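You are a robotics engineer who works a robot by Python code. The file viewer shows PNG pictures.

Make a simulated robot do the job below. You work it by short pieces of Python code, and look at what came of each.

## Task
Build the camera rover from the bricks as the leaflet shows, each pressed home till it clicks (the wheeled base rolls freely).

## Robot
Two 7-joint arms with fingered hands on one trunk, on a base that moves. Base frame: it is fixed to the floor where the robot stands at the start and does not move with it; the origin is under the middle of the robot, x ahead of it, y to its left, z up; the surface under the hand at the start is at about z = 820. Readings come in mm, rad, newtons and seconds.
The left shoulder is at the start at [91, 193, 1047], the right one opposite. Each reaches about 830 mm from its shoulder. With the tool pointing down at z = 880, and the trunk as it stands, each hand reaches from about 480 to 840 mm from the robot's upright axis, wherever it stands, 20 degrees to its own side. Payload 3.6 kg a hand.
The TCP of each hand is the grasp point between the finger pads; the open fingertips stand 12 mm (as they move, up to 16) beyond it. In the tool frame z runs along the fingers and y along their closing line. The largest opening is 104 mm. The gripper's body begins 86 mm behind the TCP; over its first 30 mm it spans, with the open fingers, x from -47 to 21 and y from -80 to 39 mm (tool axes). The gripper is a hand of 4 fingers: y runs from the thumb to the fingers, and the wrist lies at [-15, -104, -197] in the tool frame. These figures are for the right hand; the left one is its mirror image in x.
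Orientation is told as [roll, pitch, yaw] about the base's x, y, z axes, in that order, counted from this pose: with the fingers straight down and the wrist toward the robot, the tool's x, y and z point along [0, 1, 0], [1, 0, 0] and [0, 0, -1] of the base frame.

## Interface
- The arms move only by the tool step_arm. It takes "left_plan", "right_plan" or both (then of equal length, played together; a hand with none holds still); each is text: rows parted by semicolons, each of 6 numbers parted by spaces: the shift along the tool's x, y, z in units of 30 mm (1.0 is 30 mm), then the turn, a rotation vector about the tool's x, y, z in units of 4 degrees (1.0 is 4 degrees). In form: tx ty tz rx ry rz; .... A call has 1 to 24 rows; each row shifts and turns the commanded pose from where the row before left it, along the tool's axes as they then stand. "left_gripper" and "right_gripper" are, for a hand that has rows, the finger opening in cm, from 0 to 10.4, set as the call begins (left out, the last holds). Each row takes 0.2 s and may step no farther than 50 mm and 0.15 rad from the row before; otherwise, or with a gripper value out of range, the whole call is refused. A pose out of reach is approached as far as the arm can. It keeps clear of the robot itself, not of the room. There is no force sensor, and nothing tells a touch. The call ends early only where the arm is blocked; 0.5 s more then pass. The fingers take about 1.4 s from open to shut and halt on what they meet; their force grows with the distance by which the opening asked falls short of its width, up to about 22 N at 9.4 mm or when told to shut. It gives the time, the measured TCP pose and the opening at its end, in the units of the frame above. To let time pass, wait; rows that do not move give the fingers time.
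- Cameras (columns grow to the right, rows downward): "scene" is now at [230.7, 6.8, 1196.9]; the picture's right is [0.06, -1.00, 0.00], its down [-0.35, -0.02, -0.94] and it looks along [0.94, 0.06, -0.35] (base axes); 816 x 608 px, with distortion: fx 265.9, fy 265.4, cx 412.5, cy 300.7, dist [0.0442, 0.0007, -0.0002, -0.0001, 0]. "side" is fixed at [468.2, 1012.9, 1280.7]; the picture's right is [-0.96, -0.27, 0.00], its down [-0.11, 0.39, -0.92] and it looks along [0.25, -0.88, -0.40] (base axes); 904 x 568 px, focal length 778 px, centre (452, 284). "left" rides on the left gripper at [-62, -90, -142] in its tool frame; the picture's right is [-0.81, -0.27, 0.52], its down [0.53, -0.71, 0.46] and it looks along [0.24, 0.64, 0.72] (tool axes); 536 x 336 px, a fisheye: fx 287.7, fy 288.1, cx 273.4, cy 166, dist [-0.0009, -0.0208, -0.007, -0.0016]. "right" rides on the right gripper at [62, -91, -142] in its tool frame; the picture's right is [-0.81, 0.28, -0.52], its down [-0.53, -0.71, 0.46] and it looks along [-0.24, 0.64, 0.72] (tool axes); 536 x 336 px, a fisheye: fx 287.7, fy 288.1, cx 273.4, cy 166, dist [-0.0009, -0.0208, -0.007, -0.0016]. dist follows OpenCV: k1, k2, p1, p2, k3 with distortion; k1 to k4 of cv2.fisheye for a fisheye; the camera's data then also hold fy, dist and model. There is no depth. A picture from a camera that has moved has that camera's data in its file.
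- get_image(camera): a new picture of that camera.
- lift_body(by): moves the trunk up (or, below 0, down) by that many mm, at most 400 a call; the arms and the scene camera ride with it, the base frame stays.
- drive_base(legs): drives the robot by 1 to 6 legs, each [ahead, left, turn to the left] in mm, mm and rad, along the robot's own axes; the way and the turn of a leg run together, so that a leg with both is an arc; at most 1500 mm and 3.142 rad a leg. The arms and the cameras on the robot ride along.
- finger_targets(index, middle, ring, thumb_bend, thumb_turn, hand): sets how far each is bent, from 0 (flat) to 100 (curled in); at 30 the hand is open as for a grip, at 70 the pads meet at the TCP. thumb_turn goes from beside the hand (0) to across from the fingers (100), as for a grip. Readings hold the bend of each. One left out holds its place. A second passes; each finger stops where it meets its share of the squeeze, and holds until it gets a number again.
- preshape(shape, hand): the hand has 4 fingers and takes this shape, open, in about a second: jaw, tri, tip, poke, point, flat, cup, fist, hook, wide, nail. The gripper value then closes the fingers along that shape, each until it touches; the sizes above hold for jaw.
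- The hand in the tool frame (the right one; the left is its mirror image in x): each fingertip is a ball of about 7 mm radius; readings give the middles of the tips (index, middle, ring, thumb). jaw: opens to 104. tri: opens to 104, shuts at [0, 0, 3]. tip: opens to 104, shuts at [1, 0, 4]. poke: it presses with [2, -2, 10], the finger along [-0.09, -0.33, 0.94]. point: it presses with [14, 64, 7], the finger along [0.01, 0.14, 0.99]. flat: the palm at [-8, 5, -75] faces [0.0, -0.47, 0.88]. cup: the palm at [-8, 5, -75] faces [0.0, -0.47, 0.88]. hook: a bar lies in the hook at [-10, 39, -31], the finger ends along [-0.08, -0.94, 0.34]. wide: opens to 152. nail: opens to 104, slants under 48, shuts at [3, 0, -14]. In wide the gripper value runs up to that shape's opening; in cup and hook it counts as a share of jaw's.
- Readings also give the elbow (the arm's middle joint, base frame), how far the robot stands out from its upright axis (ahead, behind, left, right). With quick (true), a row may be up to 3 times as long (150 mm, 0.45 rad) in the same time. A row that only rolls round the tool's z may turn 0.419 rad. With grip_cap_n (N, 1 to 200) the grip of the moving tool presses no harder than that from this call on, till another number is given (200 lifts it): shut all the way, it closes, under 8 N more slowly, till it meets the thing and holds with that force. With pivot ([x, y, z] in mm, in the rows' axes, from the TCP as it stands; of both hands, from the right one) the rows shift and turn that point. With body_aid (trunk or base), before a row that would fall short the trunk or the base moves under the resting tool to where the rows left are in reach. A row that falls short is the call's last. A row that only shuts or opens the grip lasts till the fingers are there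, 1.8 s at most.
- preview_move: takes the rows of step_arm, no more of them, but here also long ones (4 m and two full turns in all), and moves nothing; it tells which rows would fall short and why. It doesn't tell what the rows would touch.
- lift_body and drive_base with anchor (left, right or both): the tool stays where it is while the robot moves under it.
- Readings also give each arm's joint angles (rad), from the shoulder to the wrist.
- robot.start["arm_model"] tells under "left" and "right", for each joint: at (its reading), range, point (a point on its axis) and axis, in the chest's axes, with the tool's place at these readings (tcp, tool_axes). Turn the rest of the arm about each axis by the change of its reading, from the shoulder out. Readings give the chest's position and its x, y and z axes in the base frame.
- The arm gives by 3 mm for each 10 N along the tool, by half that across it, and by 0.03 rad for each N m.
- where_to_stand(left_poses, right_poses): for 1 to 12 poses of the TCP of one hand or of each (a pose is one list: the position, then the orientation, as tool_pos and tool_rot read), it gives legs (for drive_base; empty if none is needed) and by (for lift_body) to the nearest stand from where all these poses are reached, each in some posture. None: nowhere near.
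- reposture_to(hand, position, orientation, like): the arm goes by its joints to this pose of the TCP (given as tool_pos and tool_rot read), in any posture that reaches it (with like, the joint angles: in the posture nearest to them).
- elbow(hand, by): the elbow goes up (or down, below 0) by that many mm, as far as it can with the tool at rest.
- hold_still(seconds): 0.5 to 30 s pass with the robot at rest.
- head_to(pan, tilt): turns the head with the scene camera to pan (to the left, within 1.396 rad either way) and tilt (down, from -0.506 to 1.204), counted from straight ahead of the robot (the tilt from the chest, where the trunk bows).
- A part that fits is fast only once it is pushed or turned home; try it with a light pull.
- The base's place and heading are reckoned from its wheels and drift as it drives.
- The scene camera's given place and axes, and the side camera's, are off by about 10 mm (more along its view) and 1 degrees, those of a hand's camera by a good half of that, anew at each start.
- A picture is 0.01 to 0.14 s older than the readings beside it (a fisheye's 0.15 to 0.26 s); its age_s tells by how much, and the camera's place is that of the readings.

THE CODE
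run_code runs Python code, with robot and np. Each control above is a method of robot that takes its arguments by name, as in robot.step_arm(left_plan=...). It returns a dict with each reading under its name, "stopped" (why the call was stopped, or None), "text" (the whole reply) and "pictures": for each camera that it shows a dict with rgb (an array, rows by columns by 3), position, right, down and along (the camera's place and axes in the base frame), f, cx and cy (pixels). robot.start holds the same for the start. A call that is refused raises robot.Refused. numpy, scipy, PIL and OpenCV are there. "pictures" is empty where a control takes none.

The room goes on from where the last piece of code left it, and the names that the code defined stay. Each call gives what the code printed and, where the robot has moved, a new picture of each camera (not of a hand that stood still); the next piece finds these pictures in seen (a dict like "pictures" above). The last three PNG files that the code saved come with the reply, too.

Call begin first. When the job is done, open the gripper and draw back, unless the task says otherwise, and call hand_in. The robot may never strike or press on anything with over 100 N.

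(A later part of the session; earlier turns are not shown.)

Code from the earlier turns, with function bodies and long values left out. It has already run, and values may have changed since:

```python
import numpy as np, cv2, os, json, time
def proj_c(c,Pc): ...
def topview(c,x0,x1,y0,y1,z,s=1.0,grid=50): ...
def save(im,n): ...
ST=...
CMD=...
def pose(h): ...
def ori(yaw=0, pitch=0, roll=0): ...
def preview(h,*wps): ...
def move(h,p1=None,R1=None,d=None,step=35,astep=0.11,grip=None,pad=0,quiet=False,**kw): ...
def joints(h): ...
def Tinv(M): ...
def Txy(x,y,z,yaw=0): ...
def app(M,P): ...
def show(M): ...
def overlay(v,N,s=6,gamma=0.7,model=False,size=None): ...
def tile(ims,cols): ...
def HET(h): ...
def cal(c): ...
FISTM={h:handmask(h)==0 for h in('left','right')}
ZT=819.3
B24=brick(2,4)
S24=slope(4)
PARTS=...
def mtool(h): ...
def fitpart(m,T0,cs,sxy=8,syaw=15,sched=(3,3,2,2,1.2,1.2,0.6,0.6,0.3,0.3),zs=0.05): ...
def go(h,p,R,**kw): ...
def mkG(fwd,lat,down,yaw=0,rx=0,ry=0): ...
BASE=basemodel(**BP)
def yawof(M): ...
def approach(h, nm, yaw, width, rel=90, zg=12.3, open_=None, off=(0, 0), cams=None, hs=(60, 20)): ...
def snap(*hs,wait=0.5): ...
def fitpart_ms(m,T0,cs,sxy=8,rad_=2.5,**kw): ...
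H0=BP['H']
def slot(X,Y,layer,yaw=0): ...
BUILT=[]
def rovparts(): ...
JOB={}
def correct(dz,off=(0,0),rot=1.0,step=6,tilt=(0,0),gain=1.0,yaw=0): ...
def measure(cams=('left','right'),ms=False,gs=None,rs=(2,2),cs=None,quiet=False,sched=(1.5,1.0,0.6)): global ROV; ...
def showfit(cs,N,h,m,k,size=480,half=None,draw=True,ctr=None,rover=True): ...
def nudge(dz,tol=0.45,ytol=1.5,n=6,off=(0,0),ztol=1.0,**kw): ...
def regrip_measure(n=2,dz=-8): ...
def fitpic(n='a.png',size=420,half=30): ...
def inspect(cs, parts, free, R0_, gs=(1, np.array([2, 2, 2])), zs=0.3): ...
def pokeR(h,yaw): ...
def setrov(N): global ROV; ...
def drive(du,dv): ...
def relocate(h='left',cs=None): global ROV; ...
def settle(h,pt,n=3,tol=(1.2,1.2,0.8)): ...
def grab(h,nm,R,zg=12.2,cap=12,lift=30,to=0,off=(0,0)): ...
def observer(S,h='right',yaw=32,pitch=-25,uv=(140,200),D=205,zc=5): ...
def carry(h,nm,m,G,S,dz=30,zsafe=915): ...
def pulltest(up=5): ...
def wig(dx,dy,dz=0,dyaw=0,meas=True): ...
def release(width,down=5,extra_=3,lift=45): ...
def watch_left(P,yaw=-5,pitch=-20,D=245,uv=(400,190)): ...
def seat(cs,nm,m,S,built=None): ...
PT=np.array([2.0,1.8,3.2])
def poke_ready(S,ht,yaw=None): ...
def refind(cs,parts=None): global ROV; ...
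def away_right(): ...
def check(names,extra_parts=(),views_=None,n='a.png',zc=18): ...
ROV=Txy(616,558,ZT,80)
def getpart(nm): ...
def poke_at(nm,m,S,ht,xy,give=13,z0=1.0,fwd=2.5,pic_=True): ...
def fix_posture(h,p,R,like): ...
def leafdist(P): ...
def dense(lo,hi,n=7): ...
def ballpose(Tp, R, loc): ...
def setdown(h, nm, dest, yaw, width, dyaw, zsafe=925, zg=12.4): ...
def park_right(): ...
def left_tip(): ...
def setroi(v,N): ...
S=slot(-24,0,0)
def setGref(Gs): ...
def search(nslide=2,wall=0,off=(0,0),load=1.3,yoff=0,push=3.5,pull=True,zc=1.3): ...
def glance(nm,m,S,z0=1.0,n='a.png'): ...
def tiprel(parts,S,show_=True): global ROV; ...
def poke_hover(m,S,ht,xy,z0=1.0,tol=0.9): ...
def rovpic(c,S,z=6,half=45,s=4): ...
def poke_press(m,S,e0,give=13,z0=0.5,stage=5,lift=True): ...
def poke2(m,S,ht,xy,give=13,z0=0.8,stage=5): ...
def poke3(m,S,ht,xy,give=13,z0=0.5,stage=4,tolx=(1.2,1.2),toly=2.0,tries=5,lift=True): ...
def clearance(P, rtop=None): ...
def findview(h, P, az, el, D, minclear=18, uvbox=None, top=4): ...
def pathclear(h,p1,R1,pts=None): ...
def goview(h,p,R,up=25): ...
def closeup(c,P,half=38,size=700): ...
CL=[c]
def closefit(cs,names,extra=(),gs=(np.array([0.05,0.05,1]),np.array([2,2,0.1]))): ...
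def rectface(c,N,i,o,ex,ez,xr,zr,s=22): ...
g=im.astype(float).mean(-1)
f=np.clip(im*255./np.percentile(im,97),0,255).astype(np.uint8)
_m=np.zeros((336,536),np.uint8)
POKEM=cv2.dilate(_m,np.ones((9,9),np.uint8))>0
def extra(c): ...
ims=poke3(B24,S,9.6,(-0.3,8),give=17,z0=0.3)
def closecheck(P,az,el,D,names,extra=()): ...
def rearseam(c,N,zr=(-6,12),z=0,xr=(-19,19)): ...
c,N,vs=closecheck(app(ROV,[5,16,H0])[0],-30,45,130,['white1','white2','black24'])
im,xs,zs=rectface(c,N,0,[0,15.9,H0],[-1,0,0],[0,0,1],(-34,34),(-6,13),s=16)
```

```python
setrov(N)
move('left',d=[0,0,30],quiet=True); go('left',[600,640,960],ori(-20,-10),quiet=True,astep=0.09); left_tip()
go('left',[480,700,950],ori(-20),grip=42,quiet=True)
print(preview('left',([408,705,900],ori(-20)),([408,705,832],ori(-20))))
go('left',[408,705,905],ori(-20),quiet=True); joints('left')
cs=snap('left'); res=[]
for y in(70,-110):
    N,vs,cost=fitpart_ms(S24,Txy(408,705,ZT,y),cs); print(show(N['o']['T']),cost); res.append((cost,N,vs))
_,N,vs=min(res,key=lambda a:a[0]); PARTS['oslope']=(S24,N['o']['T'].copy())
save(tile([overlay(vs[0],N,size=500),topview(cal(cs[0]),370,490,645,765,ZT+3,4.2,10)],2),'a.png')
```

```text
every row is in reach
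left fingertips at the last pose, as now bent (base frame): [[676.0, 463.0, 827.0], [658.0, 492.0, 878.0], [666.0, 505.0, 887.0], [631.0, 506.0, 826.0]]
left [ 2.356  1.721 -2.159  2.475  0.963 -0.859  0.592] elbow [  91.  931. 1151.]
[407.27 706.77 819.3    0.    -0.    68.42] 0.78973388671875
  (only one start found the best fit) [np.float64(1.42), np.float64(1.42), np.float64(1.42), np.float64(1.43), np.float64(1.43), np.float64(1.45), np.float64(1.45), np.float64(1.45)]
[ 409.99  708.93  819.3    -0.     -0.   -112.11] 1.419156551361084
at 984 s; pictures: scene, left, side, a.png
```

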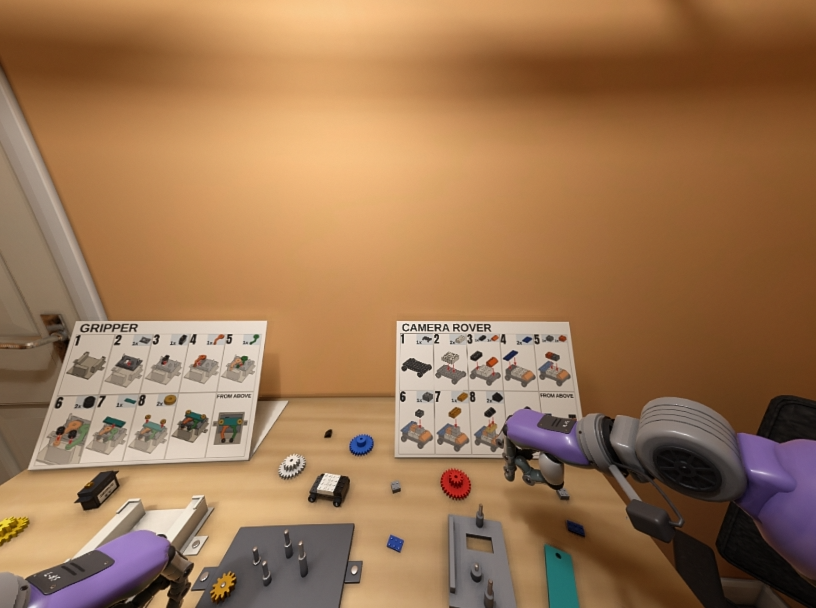

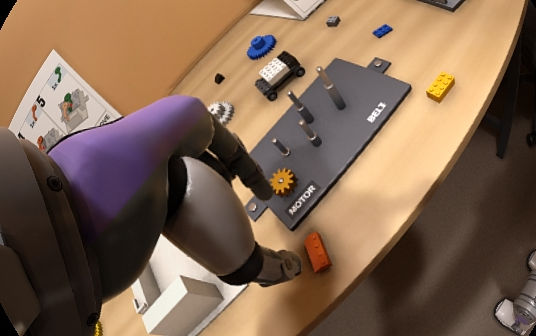

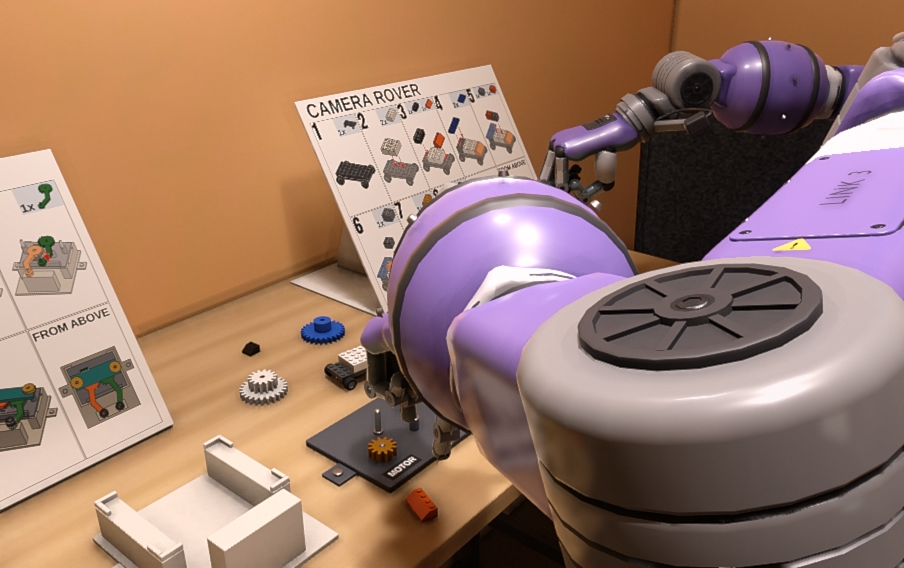

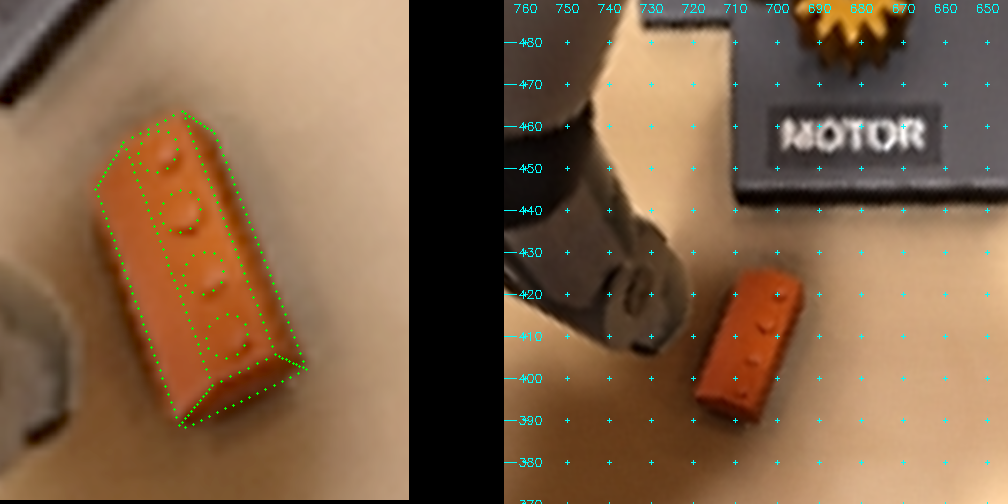

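```python
ims,(p,R)=approach('left','oslope',-21,32,open_=40,hs=(45,20),off=(0,-2.5))
assert abs(yawof(PARTS['oslope'][1])-68.4)<2.5
ims+=grab('left','oslope',R,zg=12.3,cap=12,off=(0,-2.5))
save(tile(ims,5),'b.png')
assert ST['left_opening']>24
S=slot(24,0,0); carry('left','oslope',S24,mkG(0.5,2.5,12.6,90),S,dz=32,zsafe=925)
observer(S,yaw=36)
regrip_measure(3,-6); fitpic()
```

```text
seen [406.88 708.19 819.31  -0.    -0.    69.3 ] cost 0.71 err [-0.5 -0.7 -2.1]
  seen [407.08 706.96 819.31  -0.    -0.    69.27] cost 0.8 err [-0.3 -1.2 -1.9]
at [-0.8  0.2 -0.5]
left [406.1 706.  862.5] [  0.1  -0.2 -20.8] err [ 1.6 -1.1  0. ] [ 0.05 -0.2  -0.07] open 27.8 stop None t 994.5
[-0.5, 20.3, 4.0] [-0.4, -20.7, 3.1]
left [ 2.096  0.848 -1.939  1.785  0.92  -0.838  1.093] elbow [ 334.  838. 1175.]
observer [661. 537. 891.] leaf clear 58 zmin 879
rel [-2.64 -1.   32.17  0.14 -0.61  1.14] G [  0.62   0.66 -12.42   0.35  -0.49  91.38] rov [615.51 582.55  80.36] e [ 1.  -0.2 -0. ] cost [1.34, 1.03]
rel [-2.05 -0.49 26.73  0.61 -0.98 -0.73] G [  0.26   1.13 -12.33   0.81  -0.86  89.46] rov [614.75 583.58  80.31] e [0.1 1.  0.4] cost [1.32, 1.03]
rel [-1.85 -0.76 20.43 -0.04 -0.6  -0.96] G [  0.59   1.33 -13.     0.15  -0.45  89.29] rov [615.44 582.49  80.36] e [ 0.7 -0.1  0.8] cost [1.34, 1.05]
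Gref [  0.49   1.04 -12.58   0.43  -0.6   90.05]
at 1008 s; pictures: scene, right, left, side, b.png, a.png
```

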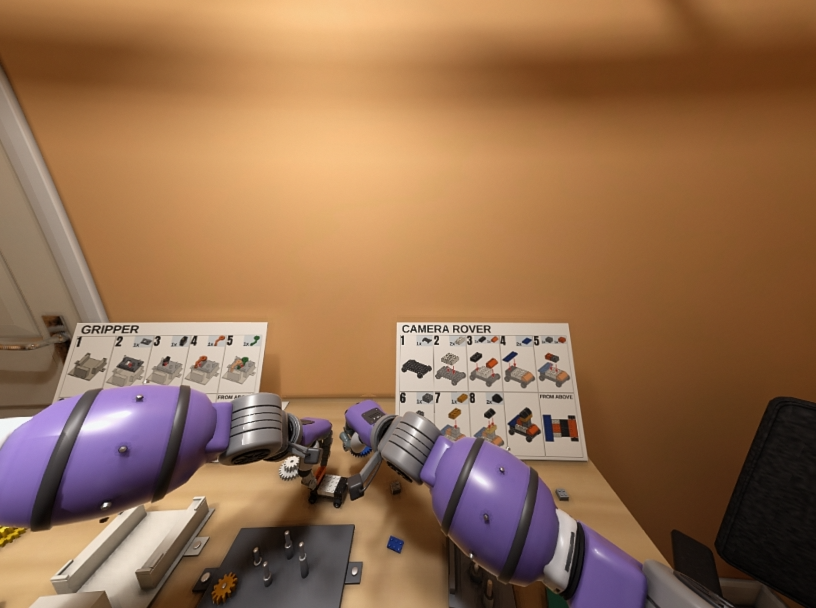

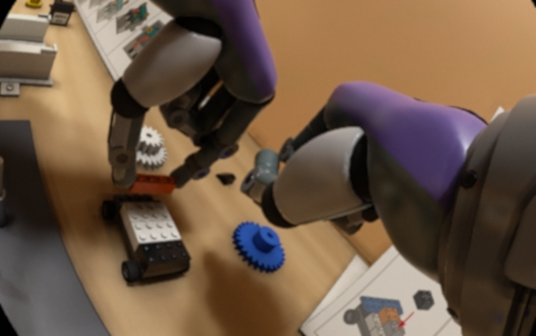

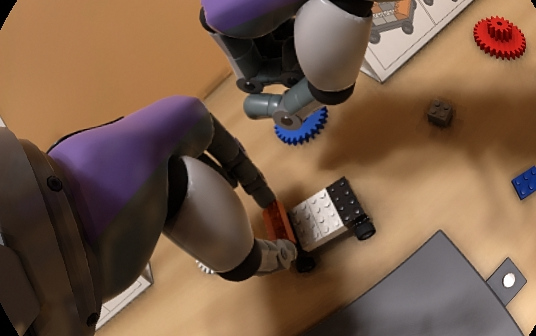

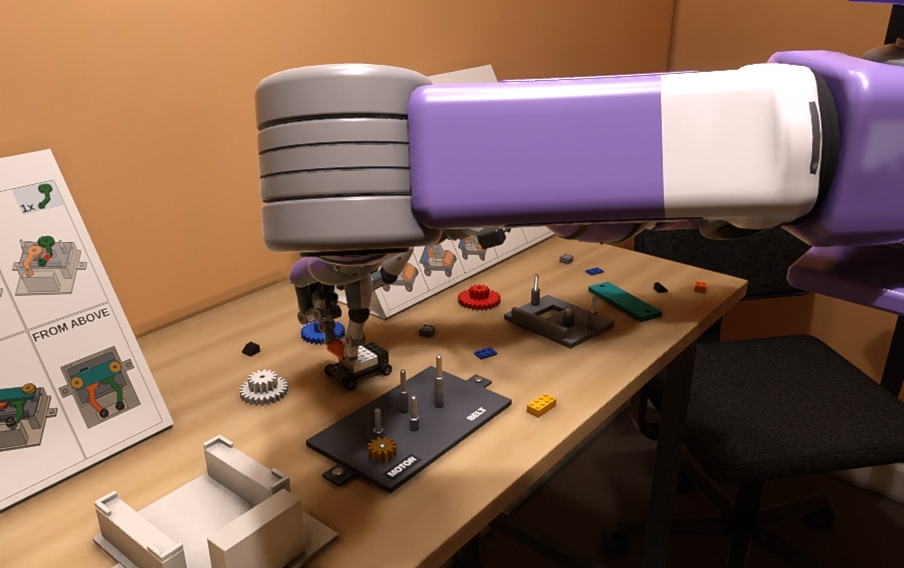

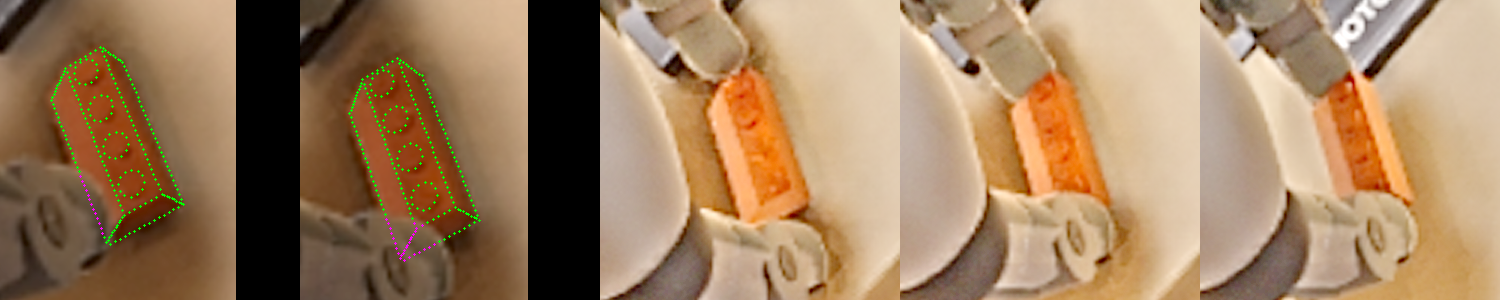

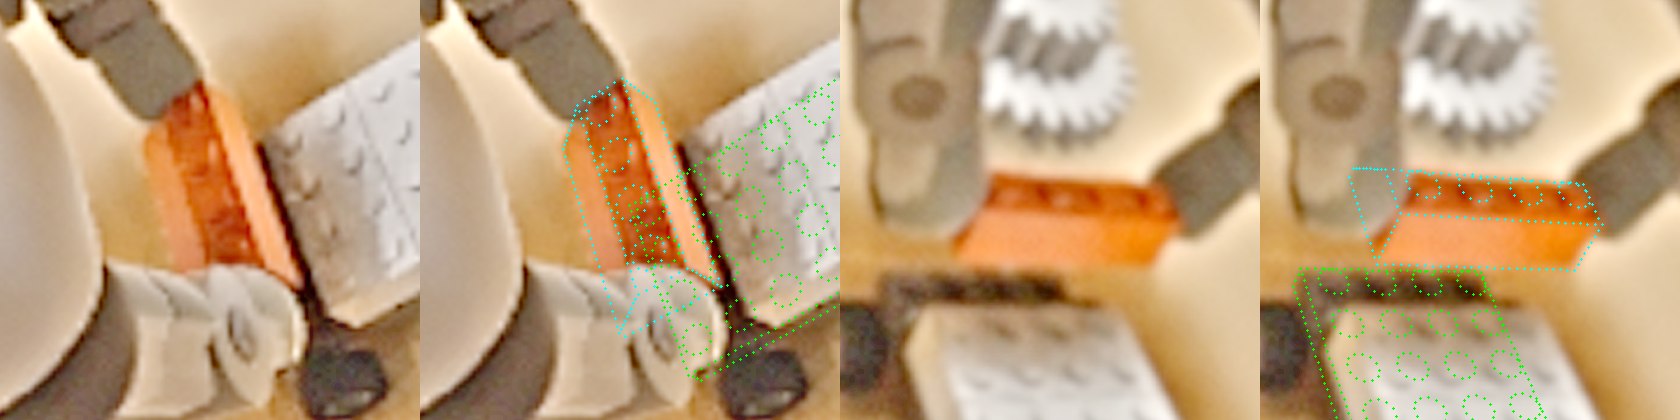

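```python
correct(14,(2.5,0)); measure()
correct(4.2,(2.5,0),rot=0.5); measure()
nudge(3.3,off=(1.5,0),tol=0.7,n=3)
ok=search(wall=-1,push=3); print(ok); fitpic()
def pullpic(n='b.png'):
    cs,N=JOB['pull']; save(tile([showfit(cs,N,JOB['h'],JOB['m'],k,420,draw=d,half=30) for k in range(2) for d in(False,True)],4),n)
pullpic()
```

```text
rel [ 1.46  0.06 13.51  0.1  -0.29  0.13] G [  0.41   1.26 -12.52   0.38  -0.66  89.45] rov [615.16 582.73  80.29] e [ 0.4 -0.8 -0.2] cost [1.34, 1.04]
rel [ 3.22  0.04  4.18  0.18 -0.28  0.29] G [  0.5    1.4  -12.5    0.4   -0.7   89.59] rov [615.16 582.71  80.25] e [ 0.4 -0.3 -0.2] cost [1.32, 1.06]
rel [ 2.01 -0.07  3.23  0.29 -0.24  0.64] G [  0.58   1.29 -12.49   0.5   -0.68  89.93] rov [614.87 582.89  80.23] e [ 0.2  0.2 -0.3] cost [1.37, 1.05]
   hover [ 1.99  0.12  3.46  0.24 -0.24  0.64]
   wig [-2.8 -0.1  0.  -0.3] -> xy [ 1.08 -1.04] z 3.39 yaw 1.53 rov [615.51 581.69  80.22] give -0.3
   wig [-0.3  0.  -3.4  0. ] -> xy [ 0.56 -0.13] z 1.75 yaw 0.63 rov [615.27 581.1   80.69] give 1.5
   wig [-0.9  0.8  0.   0. ] -> xy [ 0.57 -0.17] z 1.54 yaw 0.87 rov [614.74 580.77  80.59] give 1.3
   wig [-1.   0.8  0.   0. ] -> xy [ 0.58 -0.03] z 1.32 yaw 0.2 rov [614.52 579.09  80.65] give 1.0
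   wig [0 0 0 0] -> xy [0.74 0.16] z 1.02 yaw 0.6 rov [614.48 578.66  80.73] give 3.6
pull: rel [0.07 0.41 1.87 0.46 1.21 1.82] slot raised by 2.2 rov [613.25 578.82 820.87   0.1   -1.51  80.48]
True
at 1020 s; pictures: scene, left, side, a.png, b.png
```

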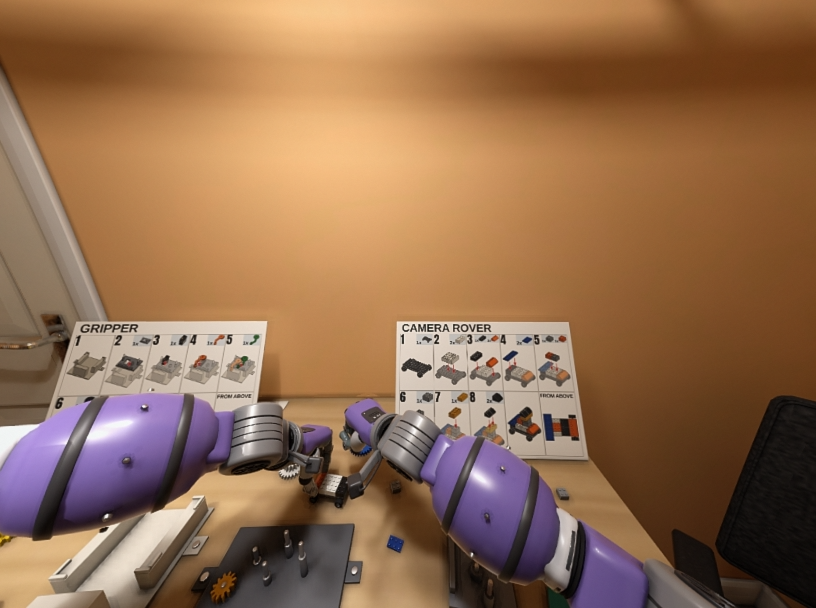

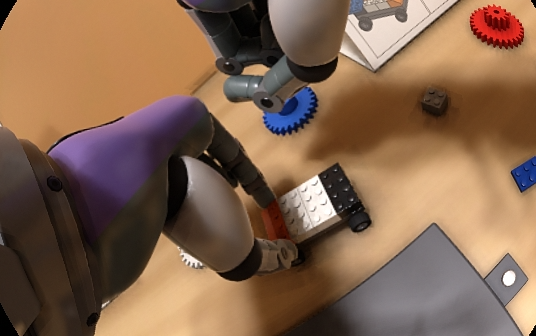

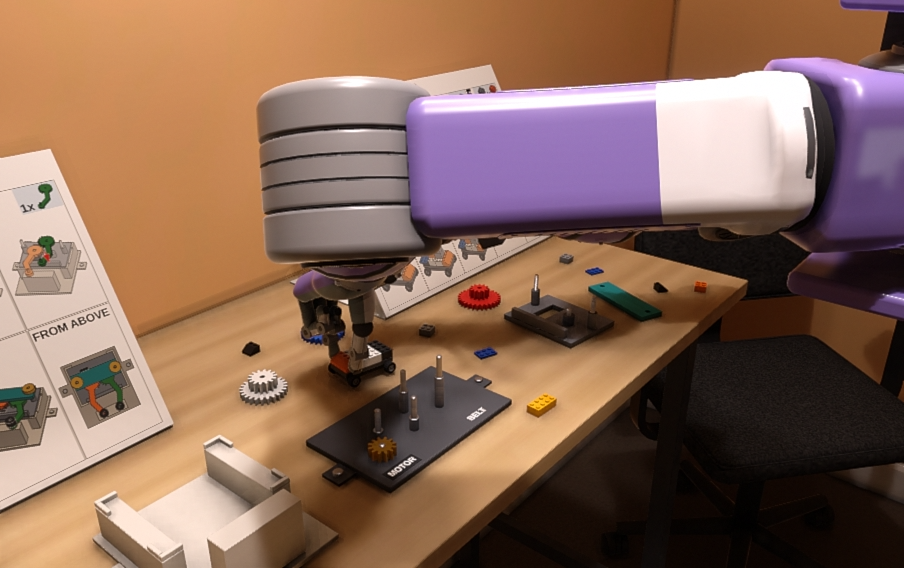

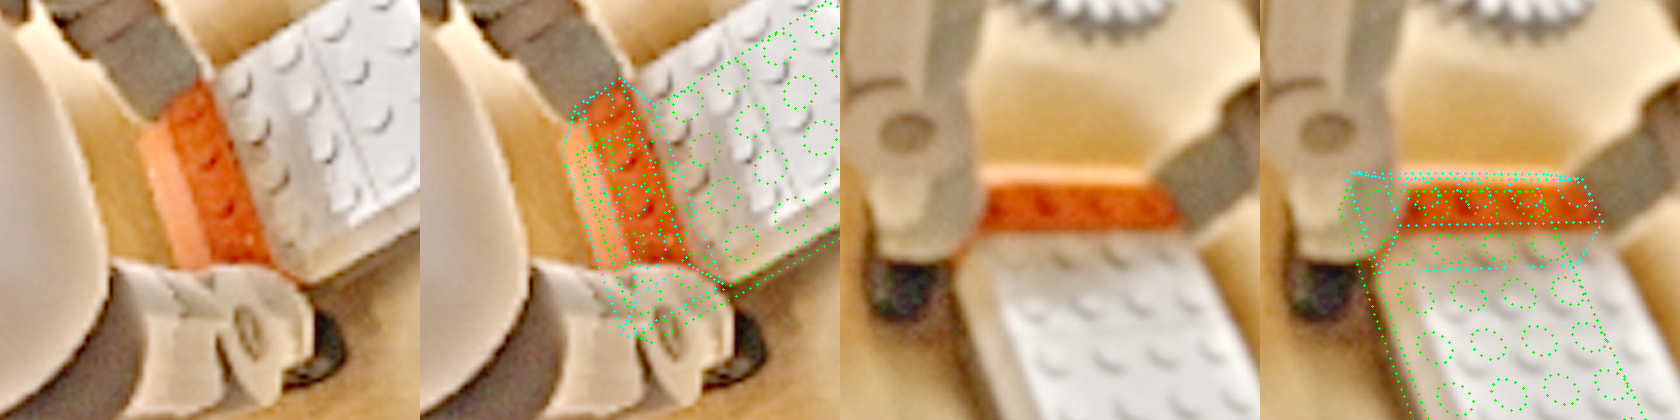

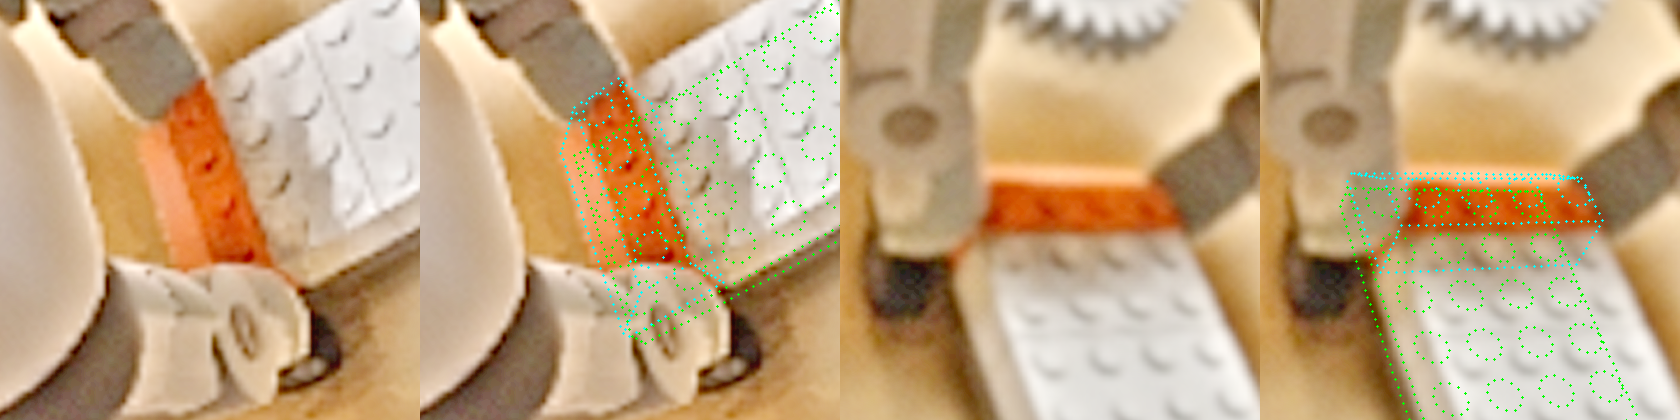

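```python
go('right',[600,420,950],ori(45,-20),quiet=True)
move('left',d=[0,0,-4],step=2,quiet=True); move('left',d=ROV[:3,:3]@[-25,0,0],step=3,quiet=True); ROV=ROV@Txy(-25,0,0)
release(32,down=0,extra_=1)
watch_left(app(ROV@S,[-15,0,0])[0]); g=glance('oslope',S24,S)
```

```text
rover [609.99 555.11  79.05] [1.08, 1.08, 1.09, 1.16, 1.08]
oslope [-0.14 -0.84  0.04  0.63 -0.45  0.22] sd [0.13 0.43 0.37 0.51 0.66 0.37]
at 1034 s; pictures: scene, right, left, side, a.png
```

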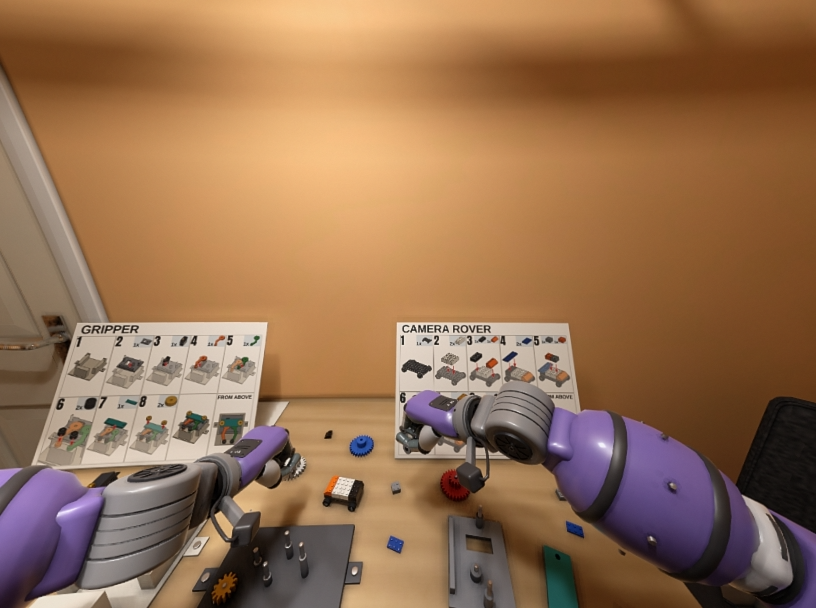

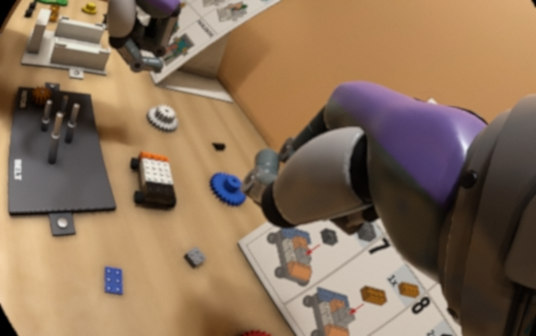

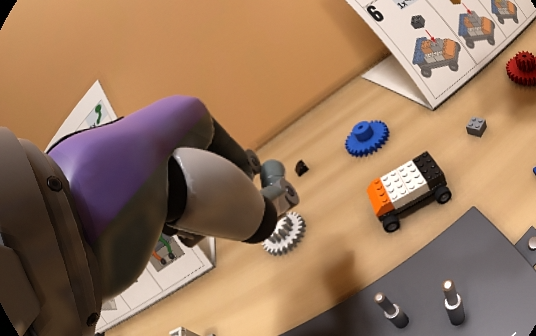

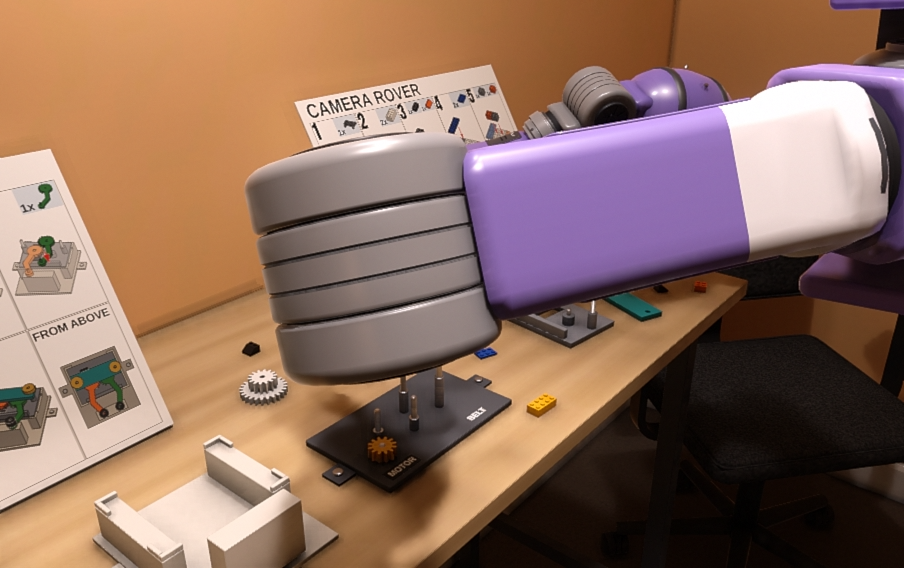

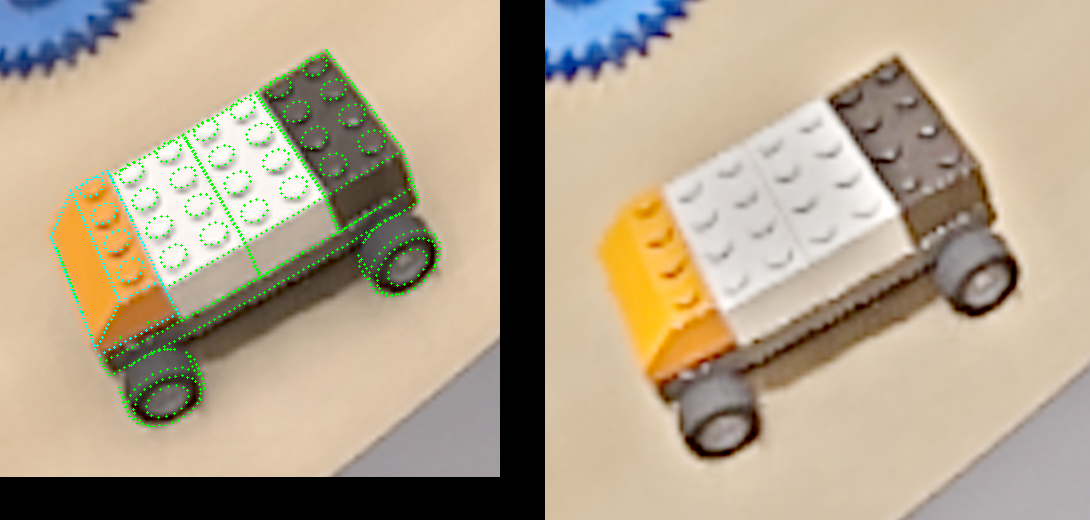

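```python
watch_left(app(ROV@S,[2,0,0])[0]); Rp=poke_ready(S,9.6); joints('right')
ims=poke3(S24,S,9.6,(-1.0,-8),give=15,z0=1.2,tolx=(1.5,1.3)); save(tile(ims,2),'a.png')
```

```text
right [ 1.581  0.112 -1.117  1.011  1.712 -0.913 -0.826] elbow [ 391.  225. 1045.]
  hover [-1.3 -8.6 22.2] touch [-0.3 -8.2 17.7] cost 1.45
   ~5 N tip [-0.3 -7.9 15.9] rov [608.87 553.9   79.12] cost 1.43
   ~15 N tip [ 0.9 -8.7 15.3] rov [609.54 555.53  79.07] cost 1.41
   looks wrong, backing off
at 1049 s; pictures: scene, right, left, side, a.png
```

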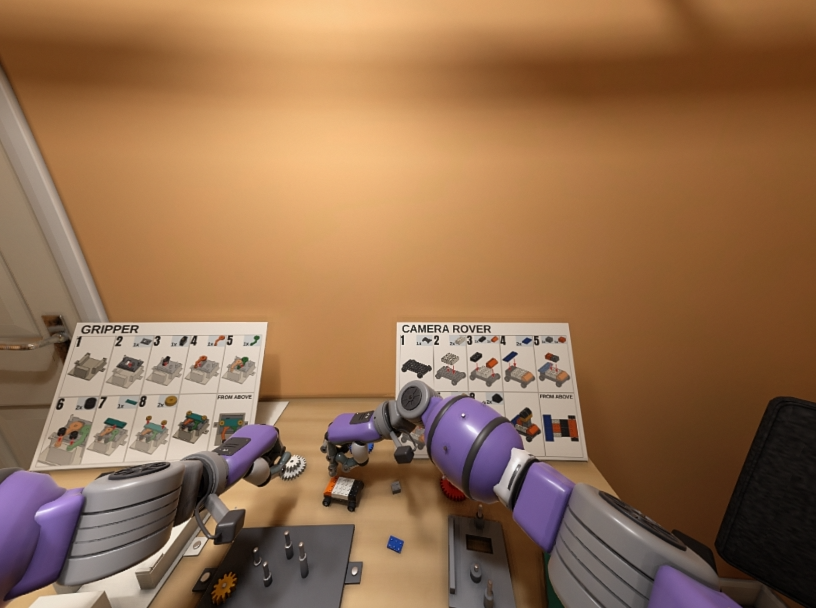

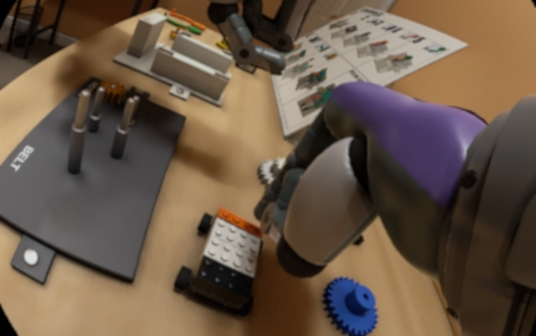

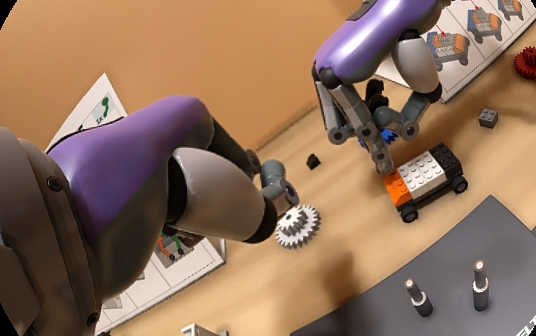

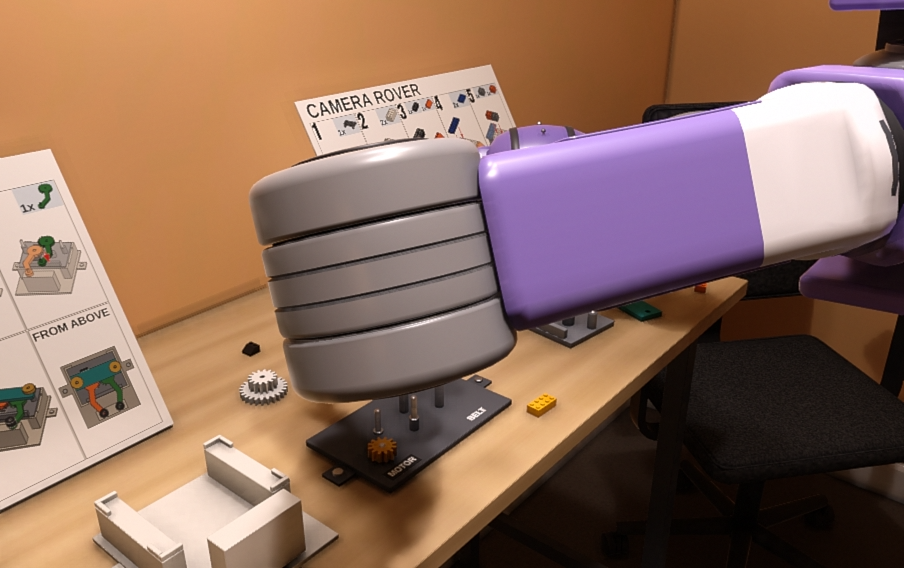

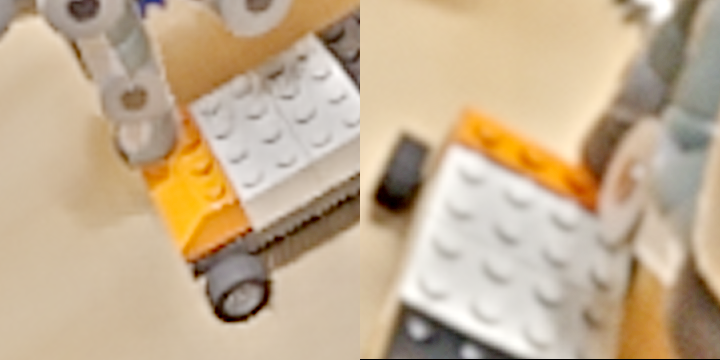

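```python
def poke3(m,S,ht,xy,give=13,z0=0.5,stage=4,tolx=(1.2,1.2),toly=2.0,tries=5,lift=True,zmin=4.0,parts=None):
    h='right'; Rp=CMD[h][1]; parts=parts or rovparts()+[(m,S@Txy(0,0,z0))]; zt=ht+z0+7.4; tg=np.array([xy[0],xy[1],zt+3.3])
    e=pose(h)[0]-CMD[h][0]; move(h,app(ROV@S,tg+[0,0,3])[0]-Rp@PT-e,Rp,step=8,quiet=True); t=tiprel(parts,S,False)[0]
    for k in range(tries):
        for j in range(4):
            d=tg-t
            if abs(d[0])<0.8 and abs(d[1])<1.3 and abs(d[2])<1.5: break
            move(h,d=(ROV@S)[:3,:3]@(d*[0.85,0.85,1]),step=8,quiet=True); t=tiprel(parts,S,False)[0]
        e0=float(np.clip((pose(h)[0]-CMD[h][0])[2],-1,1.5)); t0=t
        move(h,d=[0,0,-(t[2]-zt)-1.2],step=6,quiet=True); t,cs,N,vs=tiprel(parts,S,False); print('  hover',t0.round(1),'touch',t.round(1),'cost',round(vs[0].cost,2))
        if -tolx[0]<t[0]-xy[0]<tolx[1] and abs(t[1]-xy[1])<toly: break
        move(h,d=[0,0,4.5],step=6,quiet=True); t=tiprel(parts,S,False)[0]
    else:
        print('no good touch'); return [rovpic(c,S) for c in cs]
    c0=vs[0].cost
    for k in range(8):
        cur=(pose(h)[0]-CMD[h][0])[2]-e0
        if cur>give-1: break
        move(h,d=[0,0,-min(give-cur,2 if k==0 else stage)],step=1.5,quiet=True); t,cs,N,vs=tiprel(parts,S,False); cur=(pose(h)[0]-CMD[h][0])[2]-e0
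        print('   ~%d N tip'%(cur/0.3),t.round(1),'rov',show(ROV)[[0,1,5]],'cost',round(vs[0].cost,2),'tipz %.1f'%(app(Tinv(ROV@S)@mtool(h),ST['right_fingertips'][0])[0][2]))
        if t[2]<ht+zmin or vs[0].cost>c0+0.3: print('   looks wrong, backing off'); break
    ims=[rovpic(c,S) for c in cs]
    if lift: move(h,d=[0,0,max(cur,0)+1],step=2,quiet=True); move(h,d=[0,0,9],step=5,quiet=True)
    return ims
ims=poke3(S24,S,9.6,(-2.0,-8),give=15,z0=1.0,tolx=(1.2,1.0)); save(tile(ims,2),'a.png')
```

```text
hover [-1.5 -8.3 20.7] touch [-0.2 -8.8 17.4] cost 1.41
  hover [-1.3 -7.4 21.8] touch [ 2.9 -7.7 16.7] cost 1.46
  hover [-1.3 -8.  20.7] touch [ 0.5 -8.3 16.4] cost 1.44
  hover [-1.3 -8.8 22.1] touch [ 2.7 -9.2 16.1] cost 1.43
  hover [-2.3 -8.  21.7] touch [-0.4 -7.8 16.8] cost 1.43
no good touch
at 1073 s; pictures: scene, right, side, a.png
```

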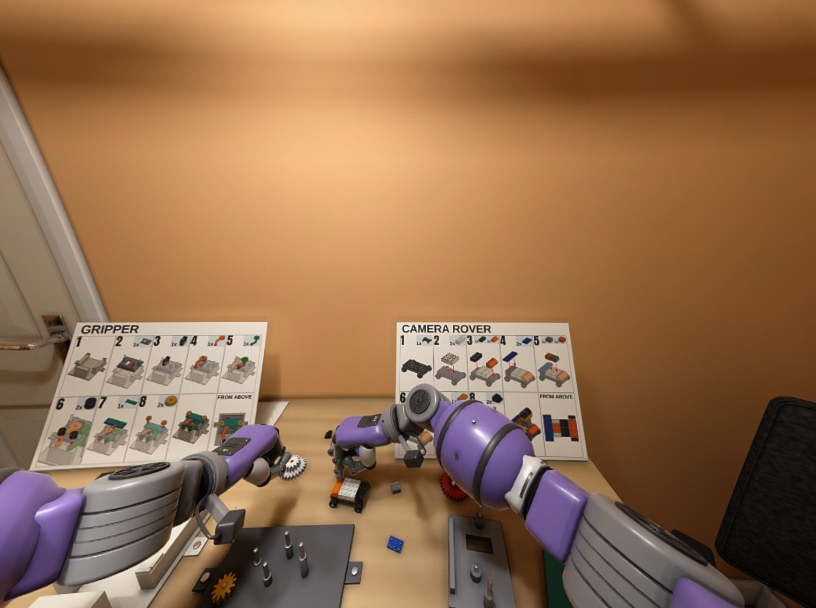

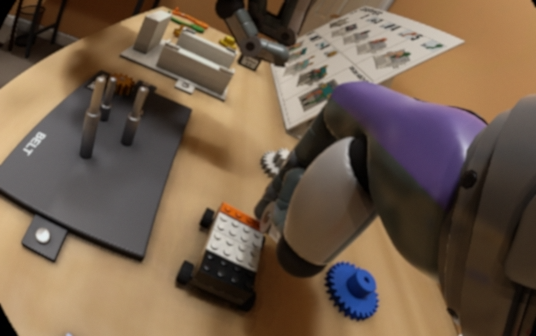

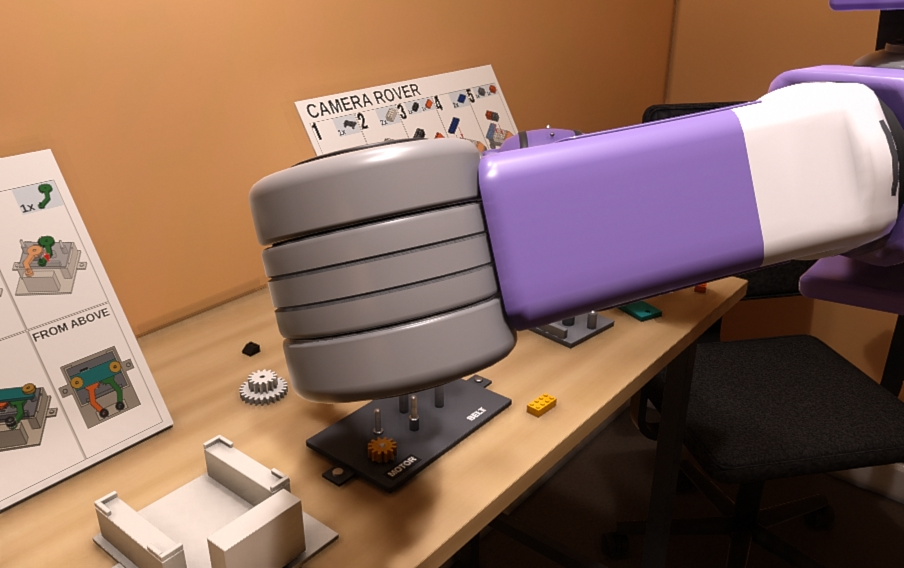

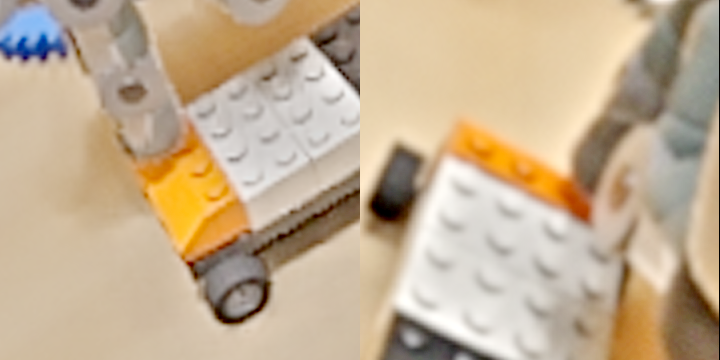

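```python
h='right'; parts=rovparts()+[(S24,S@Txy(0,0,1.0))]
def tl():
    t,cs,N,vs=tiprel(parts,S,False); print('  tip',t.round(1),'rov',show(ROV)[[0,1,5]],'give %.1f'%((pose(h)[0]-CMD[h][0])[2]),'tipworld',app(mtool(h),ST['right_fingertips'][0])[0].round(1)); return t,cs
t,cs=tl()
move(h,d=[0,0,4],quiet=True); t,cs=tl()
move(h,d=(ROV@S)[:3,:3]@(np.array([-4,-8,22.5])-t),quiet=True); t,cs=tl()
for k in range(5):
    move(h,d=[0,0,-1.5],step=0.75,quiet=True); t,cs=tl()
save(tile([rovpic(c,S) for c in cs],2),'a.png')
```

```text
tip [-0.8 -8.8 20.7] rov [606.73 541.35  79.03] give -1.0 tipworld [619.8 562.6 855.7]
  tip [-0.8 -8.9 24.8] rov [606.84 542.14  79.01] give 0.7 tipworld [620.2 564.1 861.4]
  tip [-3.7 -8.  22.9] rov [606.26 542.3   78.97] give -0.0 tipworld [617.7 561.7 858.3]
  tip [-3.4 -9.  21.4] rov [606.71 542.24  78.96] give 0.6 tipworld [619.6 561.8 857.4]
  tip [-3.7 -9.1 20. ] rov [606.08 542.03  78.99] give 0.2 tipworld [618.4 560.9 855.5]
  tip [-2.8 -7.9 18.1] rov [606.77 542.53  79.06] give -0.7 tipworld [618.6 563.  853.1]
  tip [-1.9 -7.7 15.7] rov [606.26 542.23  78.82] give -0.6 tipworld [617.8 563.2 852.4]
  tip [-10.9  -8.2  15.2] rov [606.18 540.51  78.93] give 0.2 tipworld [617.7 557.3 851.6]
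at 1084 s; pictures: scene, right, side, a.png
```

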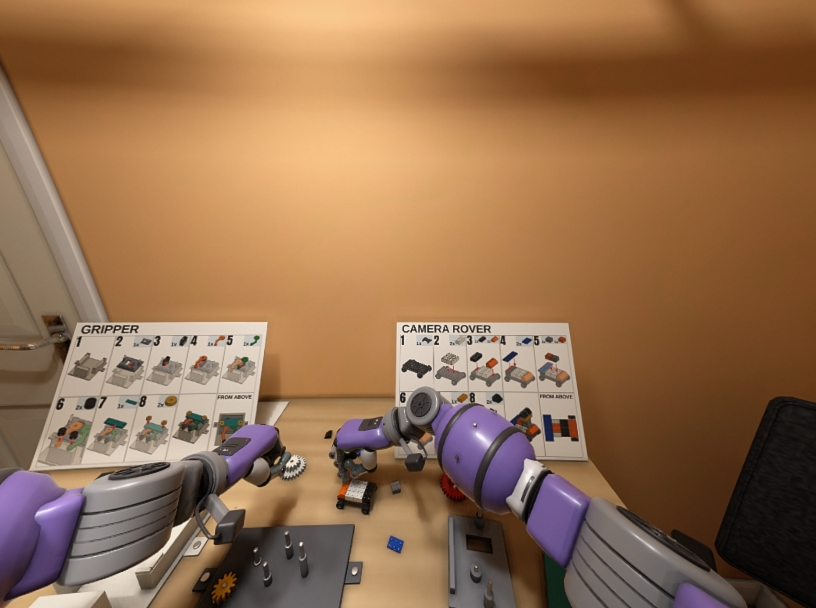

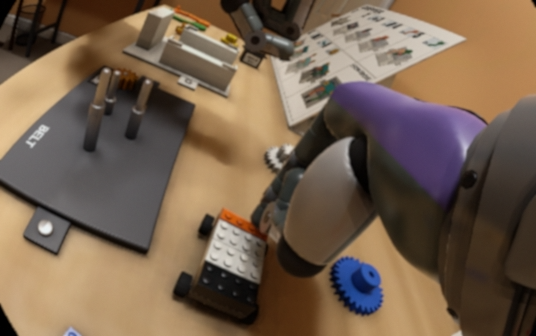

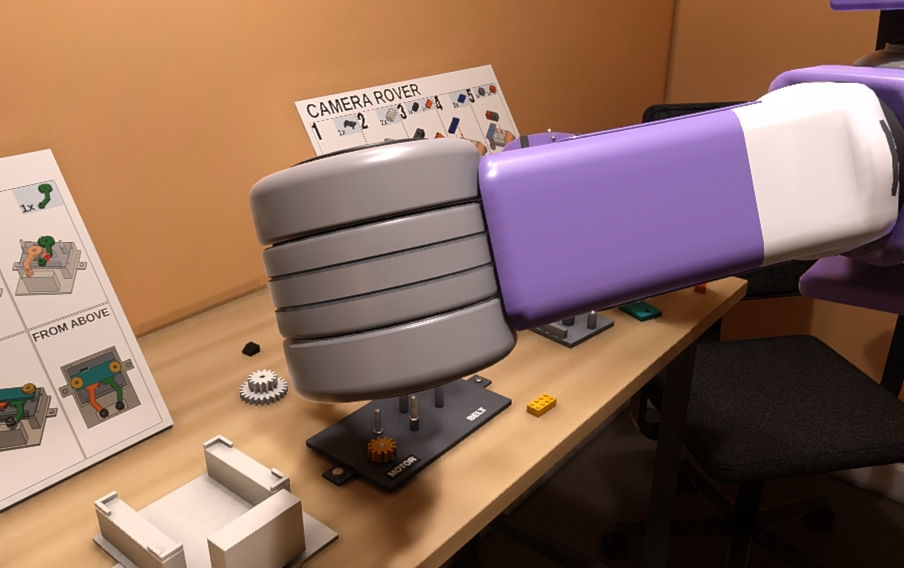

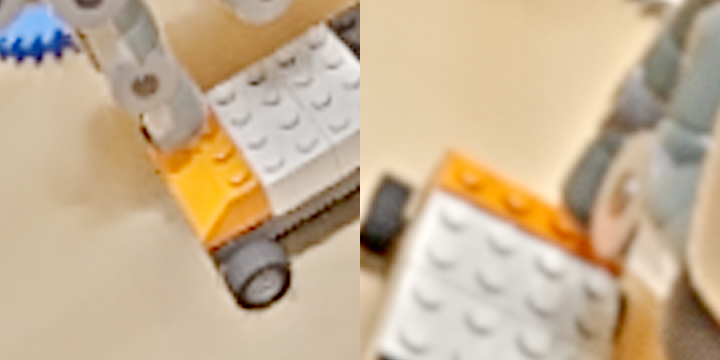

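```python
def tiprel(parts,S,show_=True,dxs=(0,-4,4,-8,8)):
    global ROV
    cs=snap('left','right'); res=[fitpart(parts,ROV@Txy(dx,0,0),cs[:1],sxy=6,syaw=3,sched=(3,2,1.2,1.2)) for dx in dxs]
    b=min(res,key=lambda a:a[2])[0]['o']['T']
    N,vs,cost=fitpart(parts,b,cs,sxy=4,syaw=3,sched=(3,2,2,1.2,1.2,0.6,0.6)); r_=show(N['o']['T']); ROV=Txy(r_[0],r_[1],ZT,r_[5])
    t=app(Tinv(N['o']['T']@S)@N['right']['T'],ST['right_fingertips'][0])[0]
    if show_: print('   tip in part frame',t.round(1),'rov',r_[[0,1,5]],'cost',[round(v.cost,2) for v in vs])
    return t,cs,N,vs
import time; t0=time.time(); t,cs=tl(); print(time.time()-t0, ST['right_fingertips'][0])
t,cs,N,vs=tiprel(parts,S); ims=[]
for v in vs:
    im=overlay(v,N,size=500,gamma=0.6); x0,y0,x1,y1=v.roi; s=500/max(x1-x0,y1-y0)
    Pc=app(Tinv(N[v.c['name']]['T']@HET(v.c['name']))@N['right']['T'],ST['right_fingertips'][0]); u=proj_c(v.c,Pc)[0]
    cv2.circle(im,(int((u[0]-x0+0.5)*s),int((u[1]-y0+0.5)*s)),int(7*288/np.linalg.norm(Pc)*s),(255,255,0),1); ims.append(im)
save(tile(ims,2),'a.png')
```

```text
tip [ 0.9 -6.8 16.4] rov [604.37 528.02  79.03] give 0.1 tipworld [616.  551.8 852. ]
19.6841561794281 [3.8, -8.1, -0.8]
   tip in part frame [ 1.  -6.8 16.4] rov [604.39 527.94  79.03] cost [1.48, 0.92]
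at 1085 s; pictures: scene, side, a.png
```

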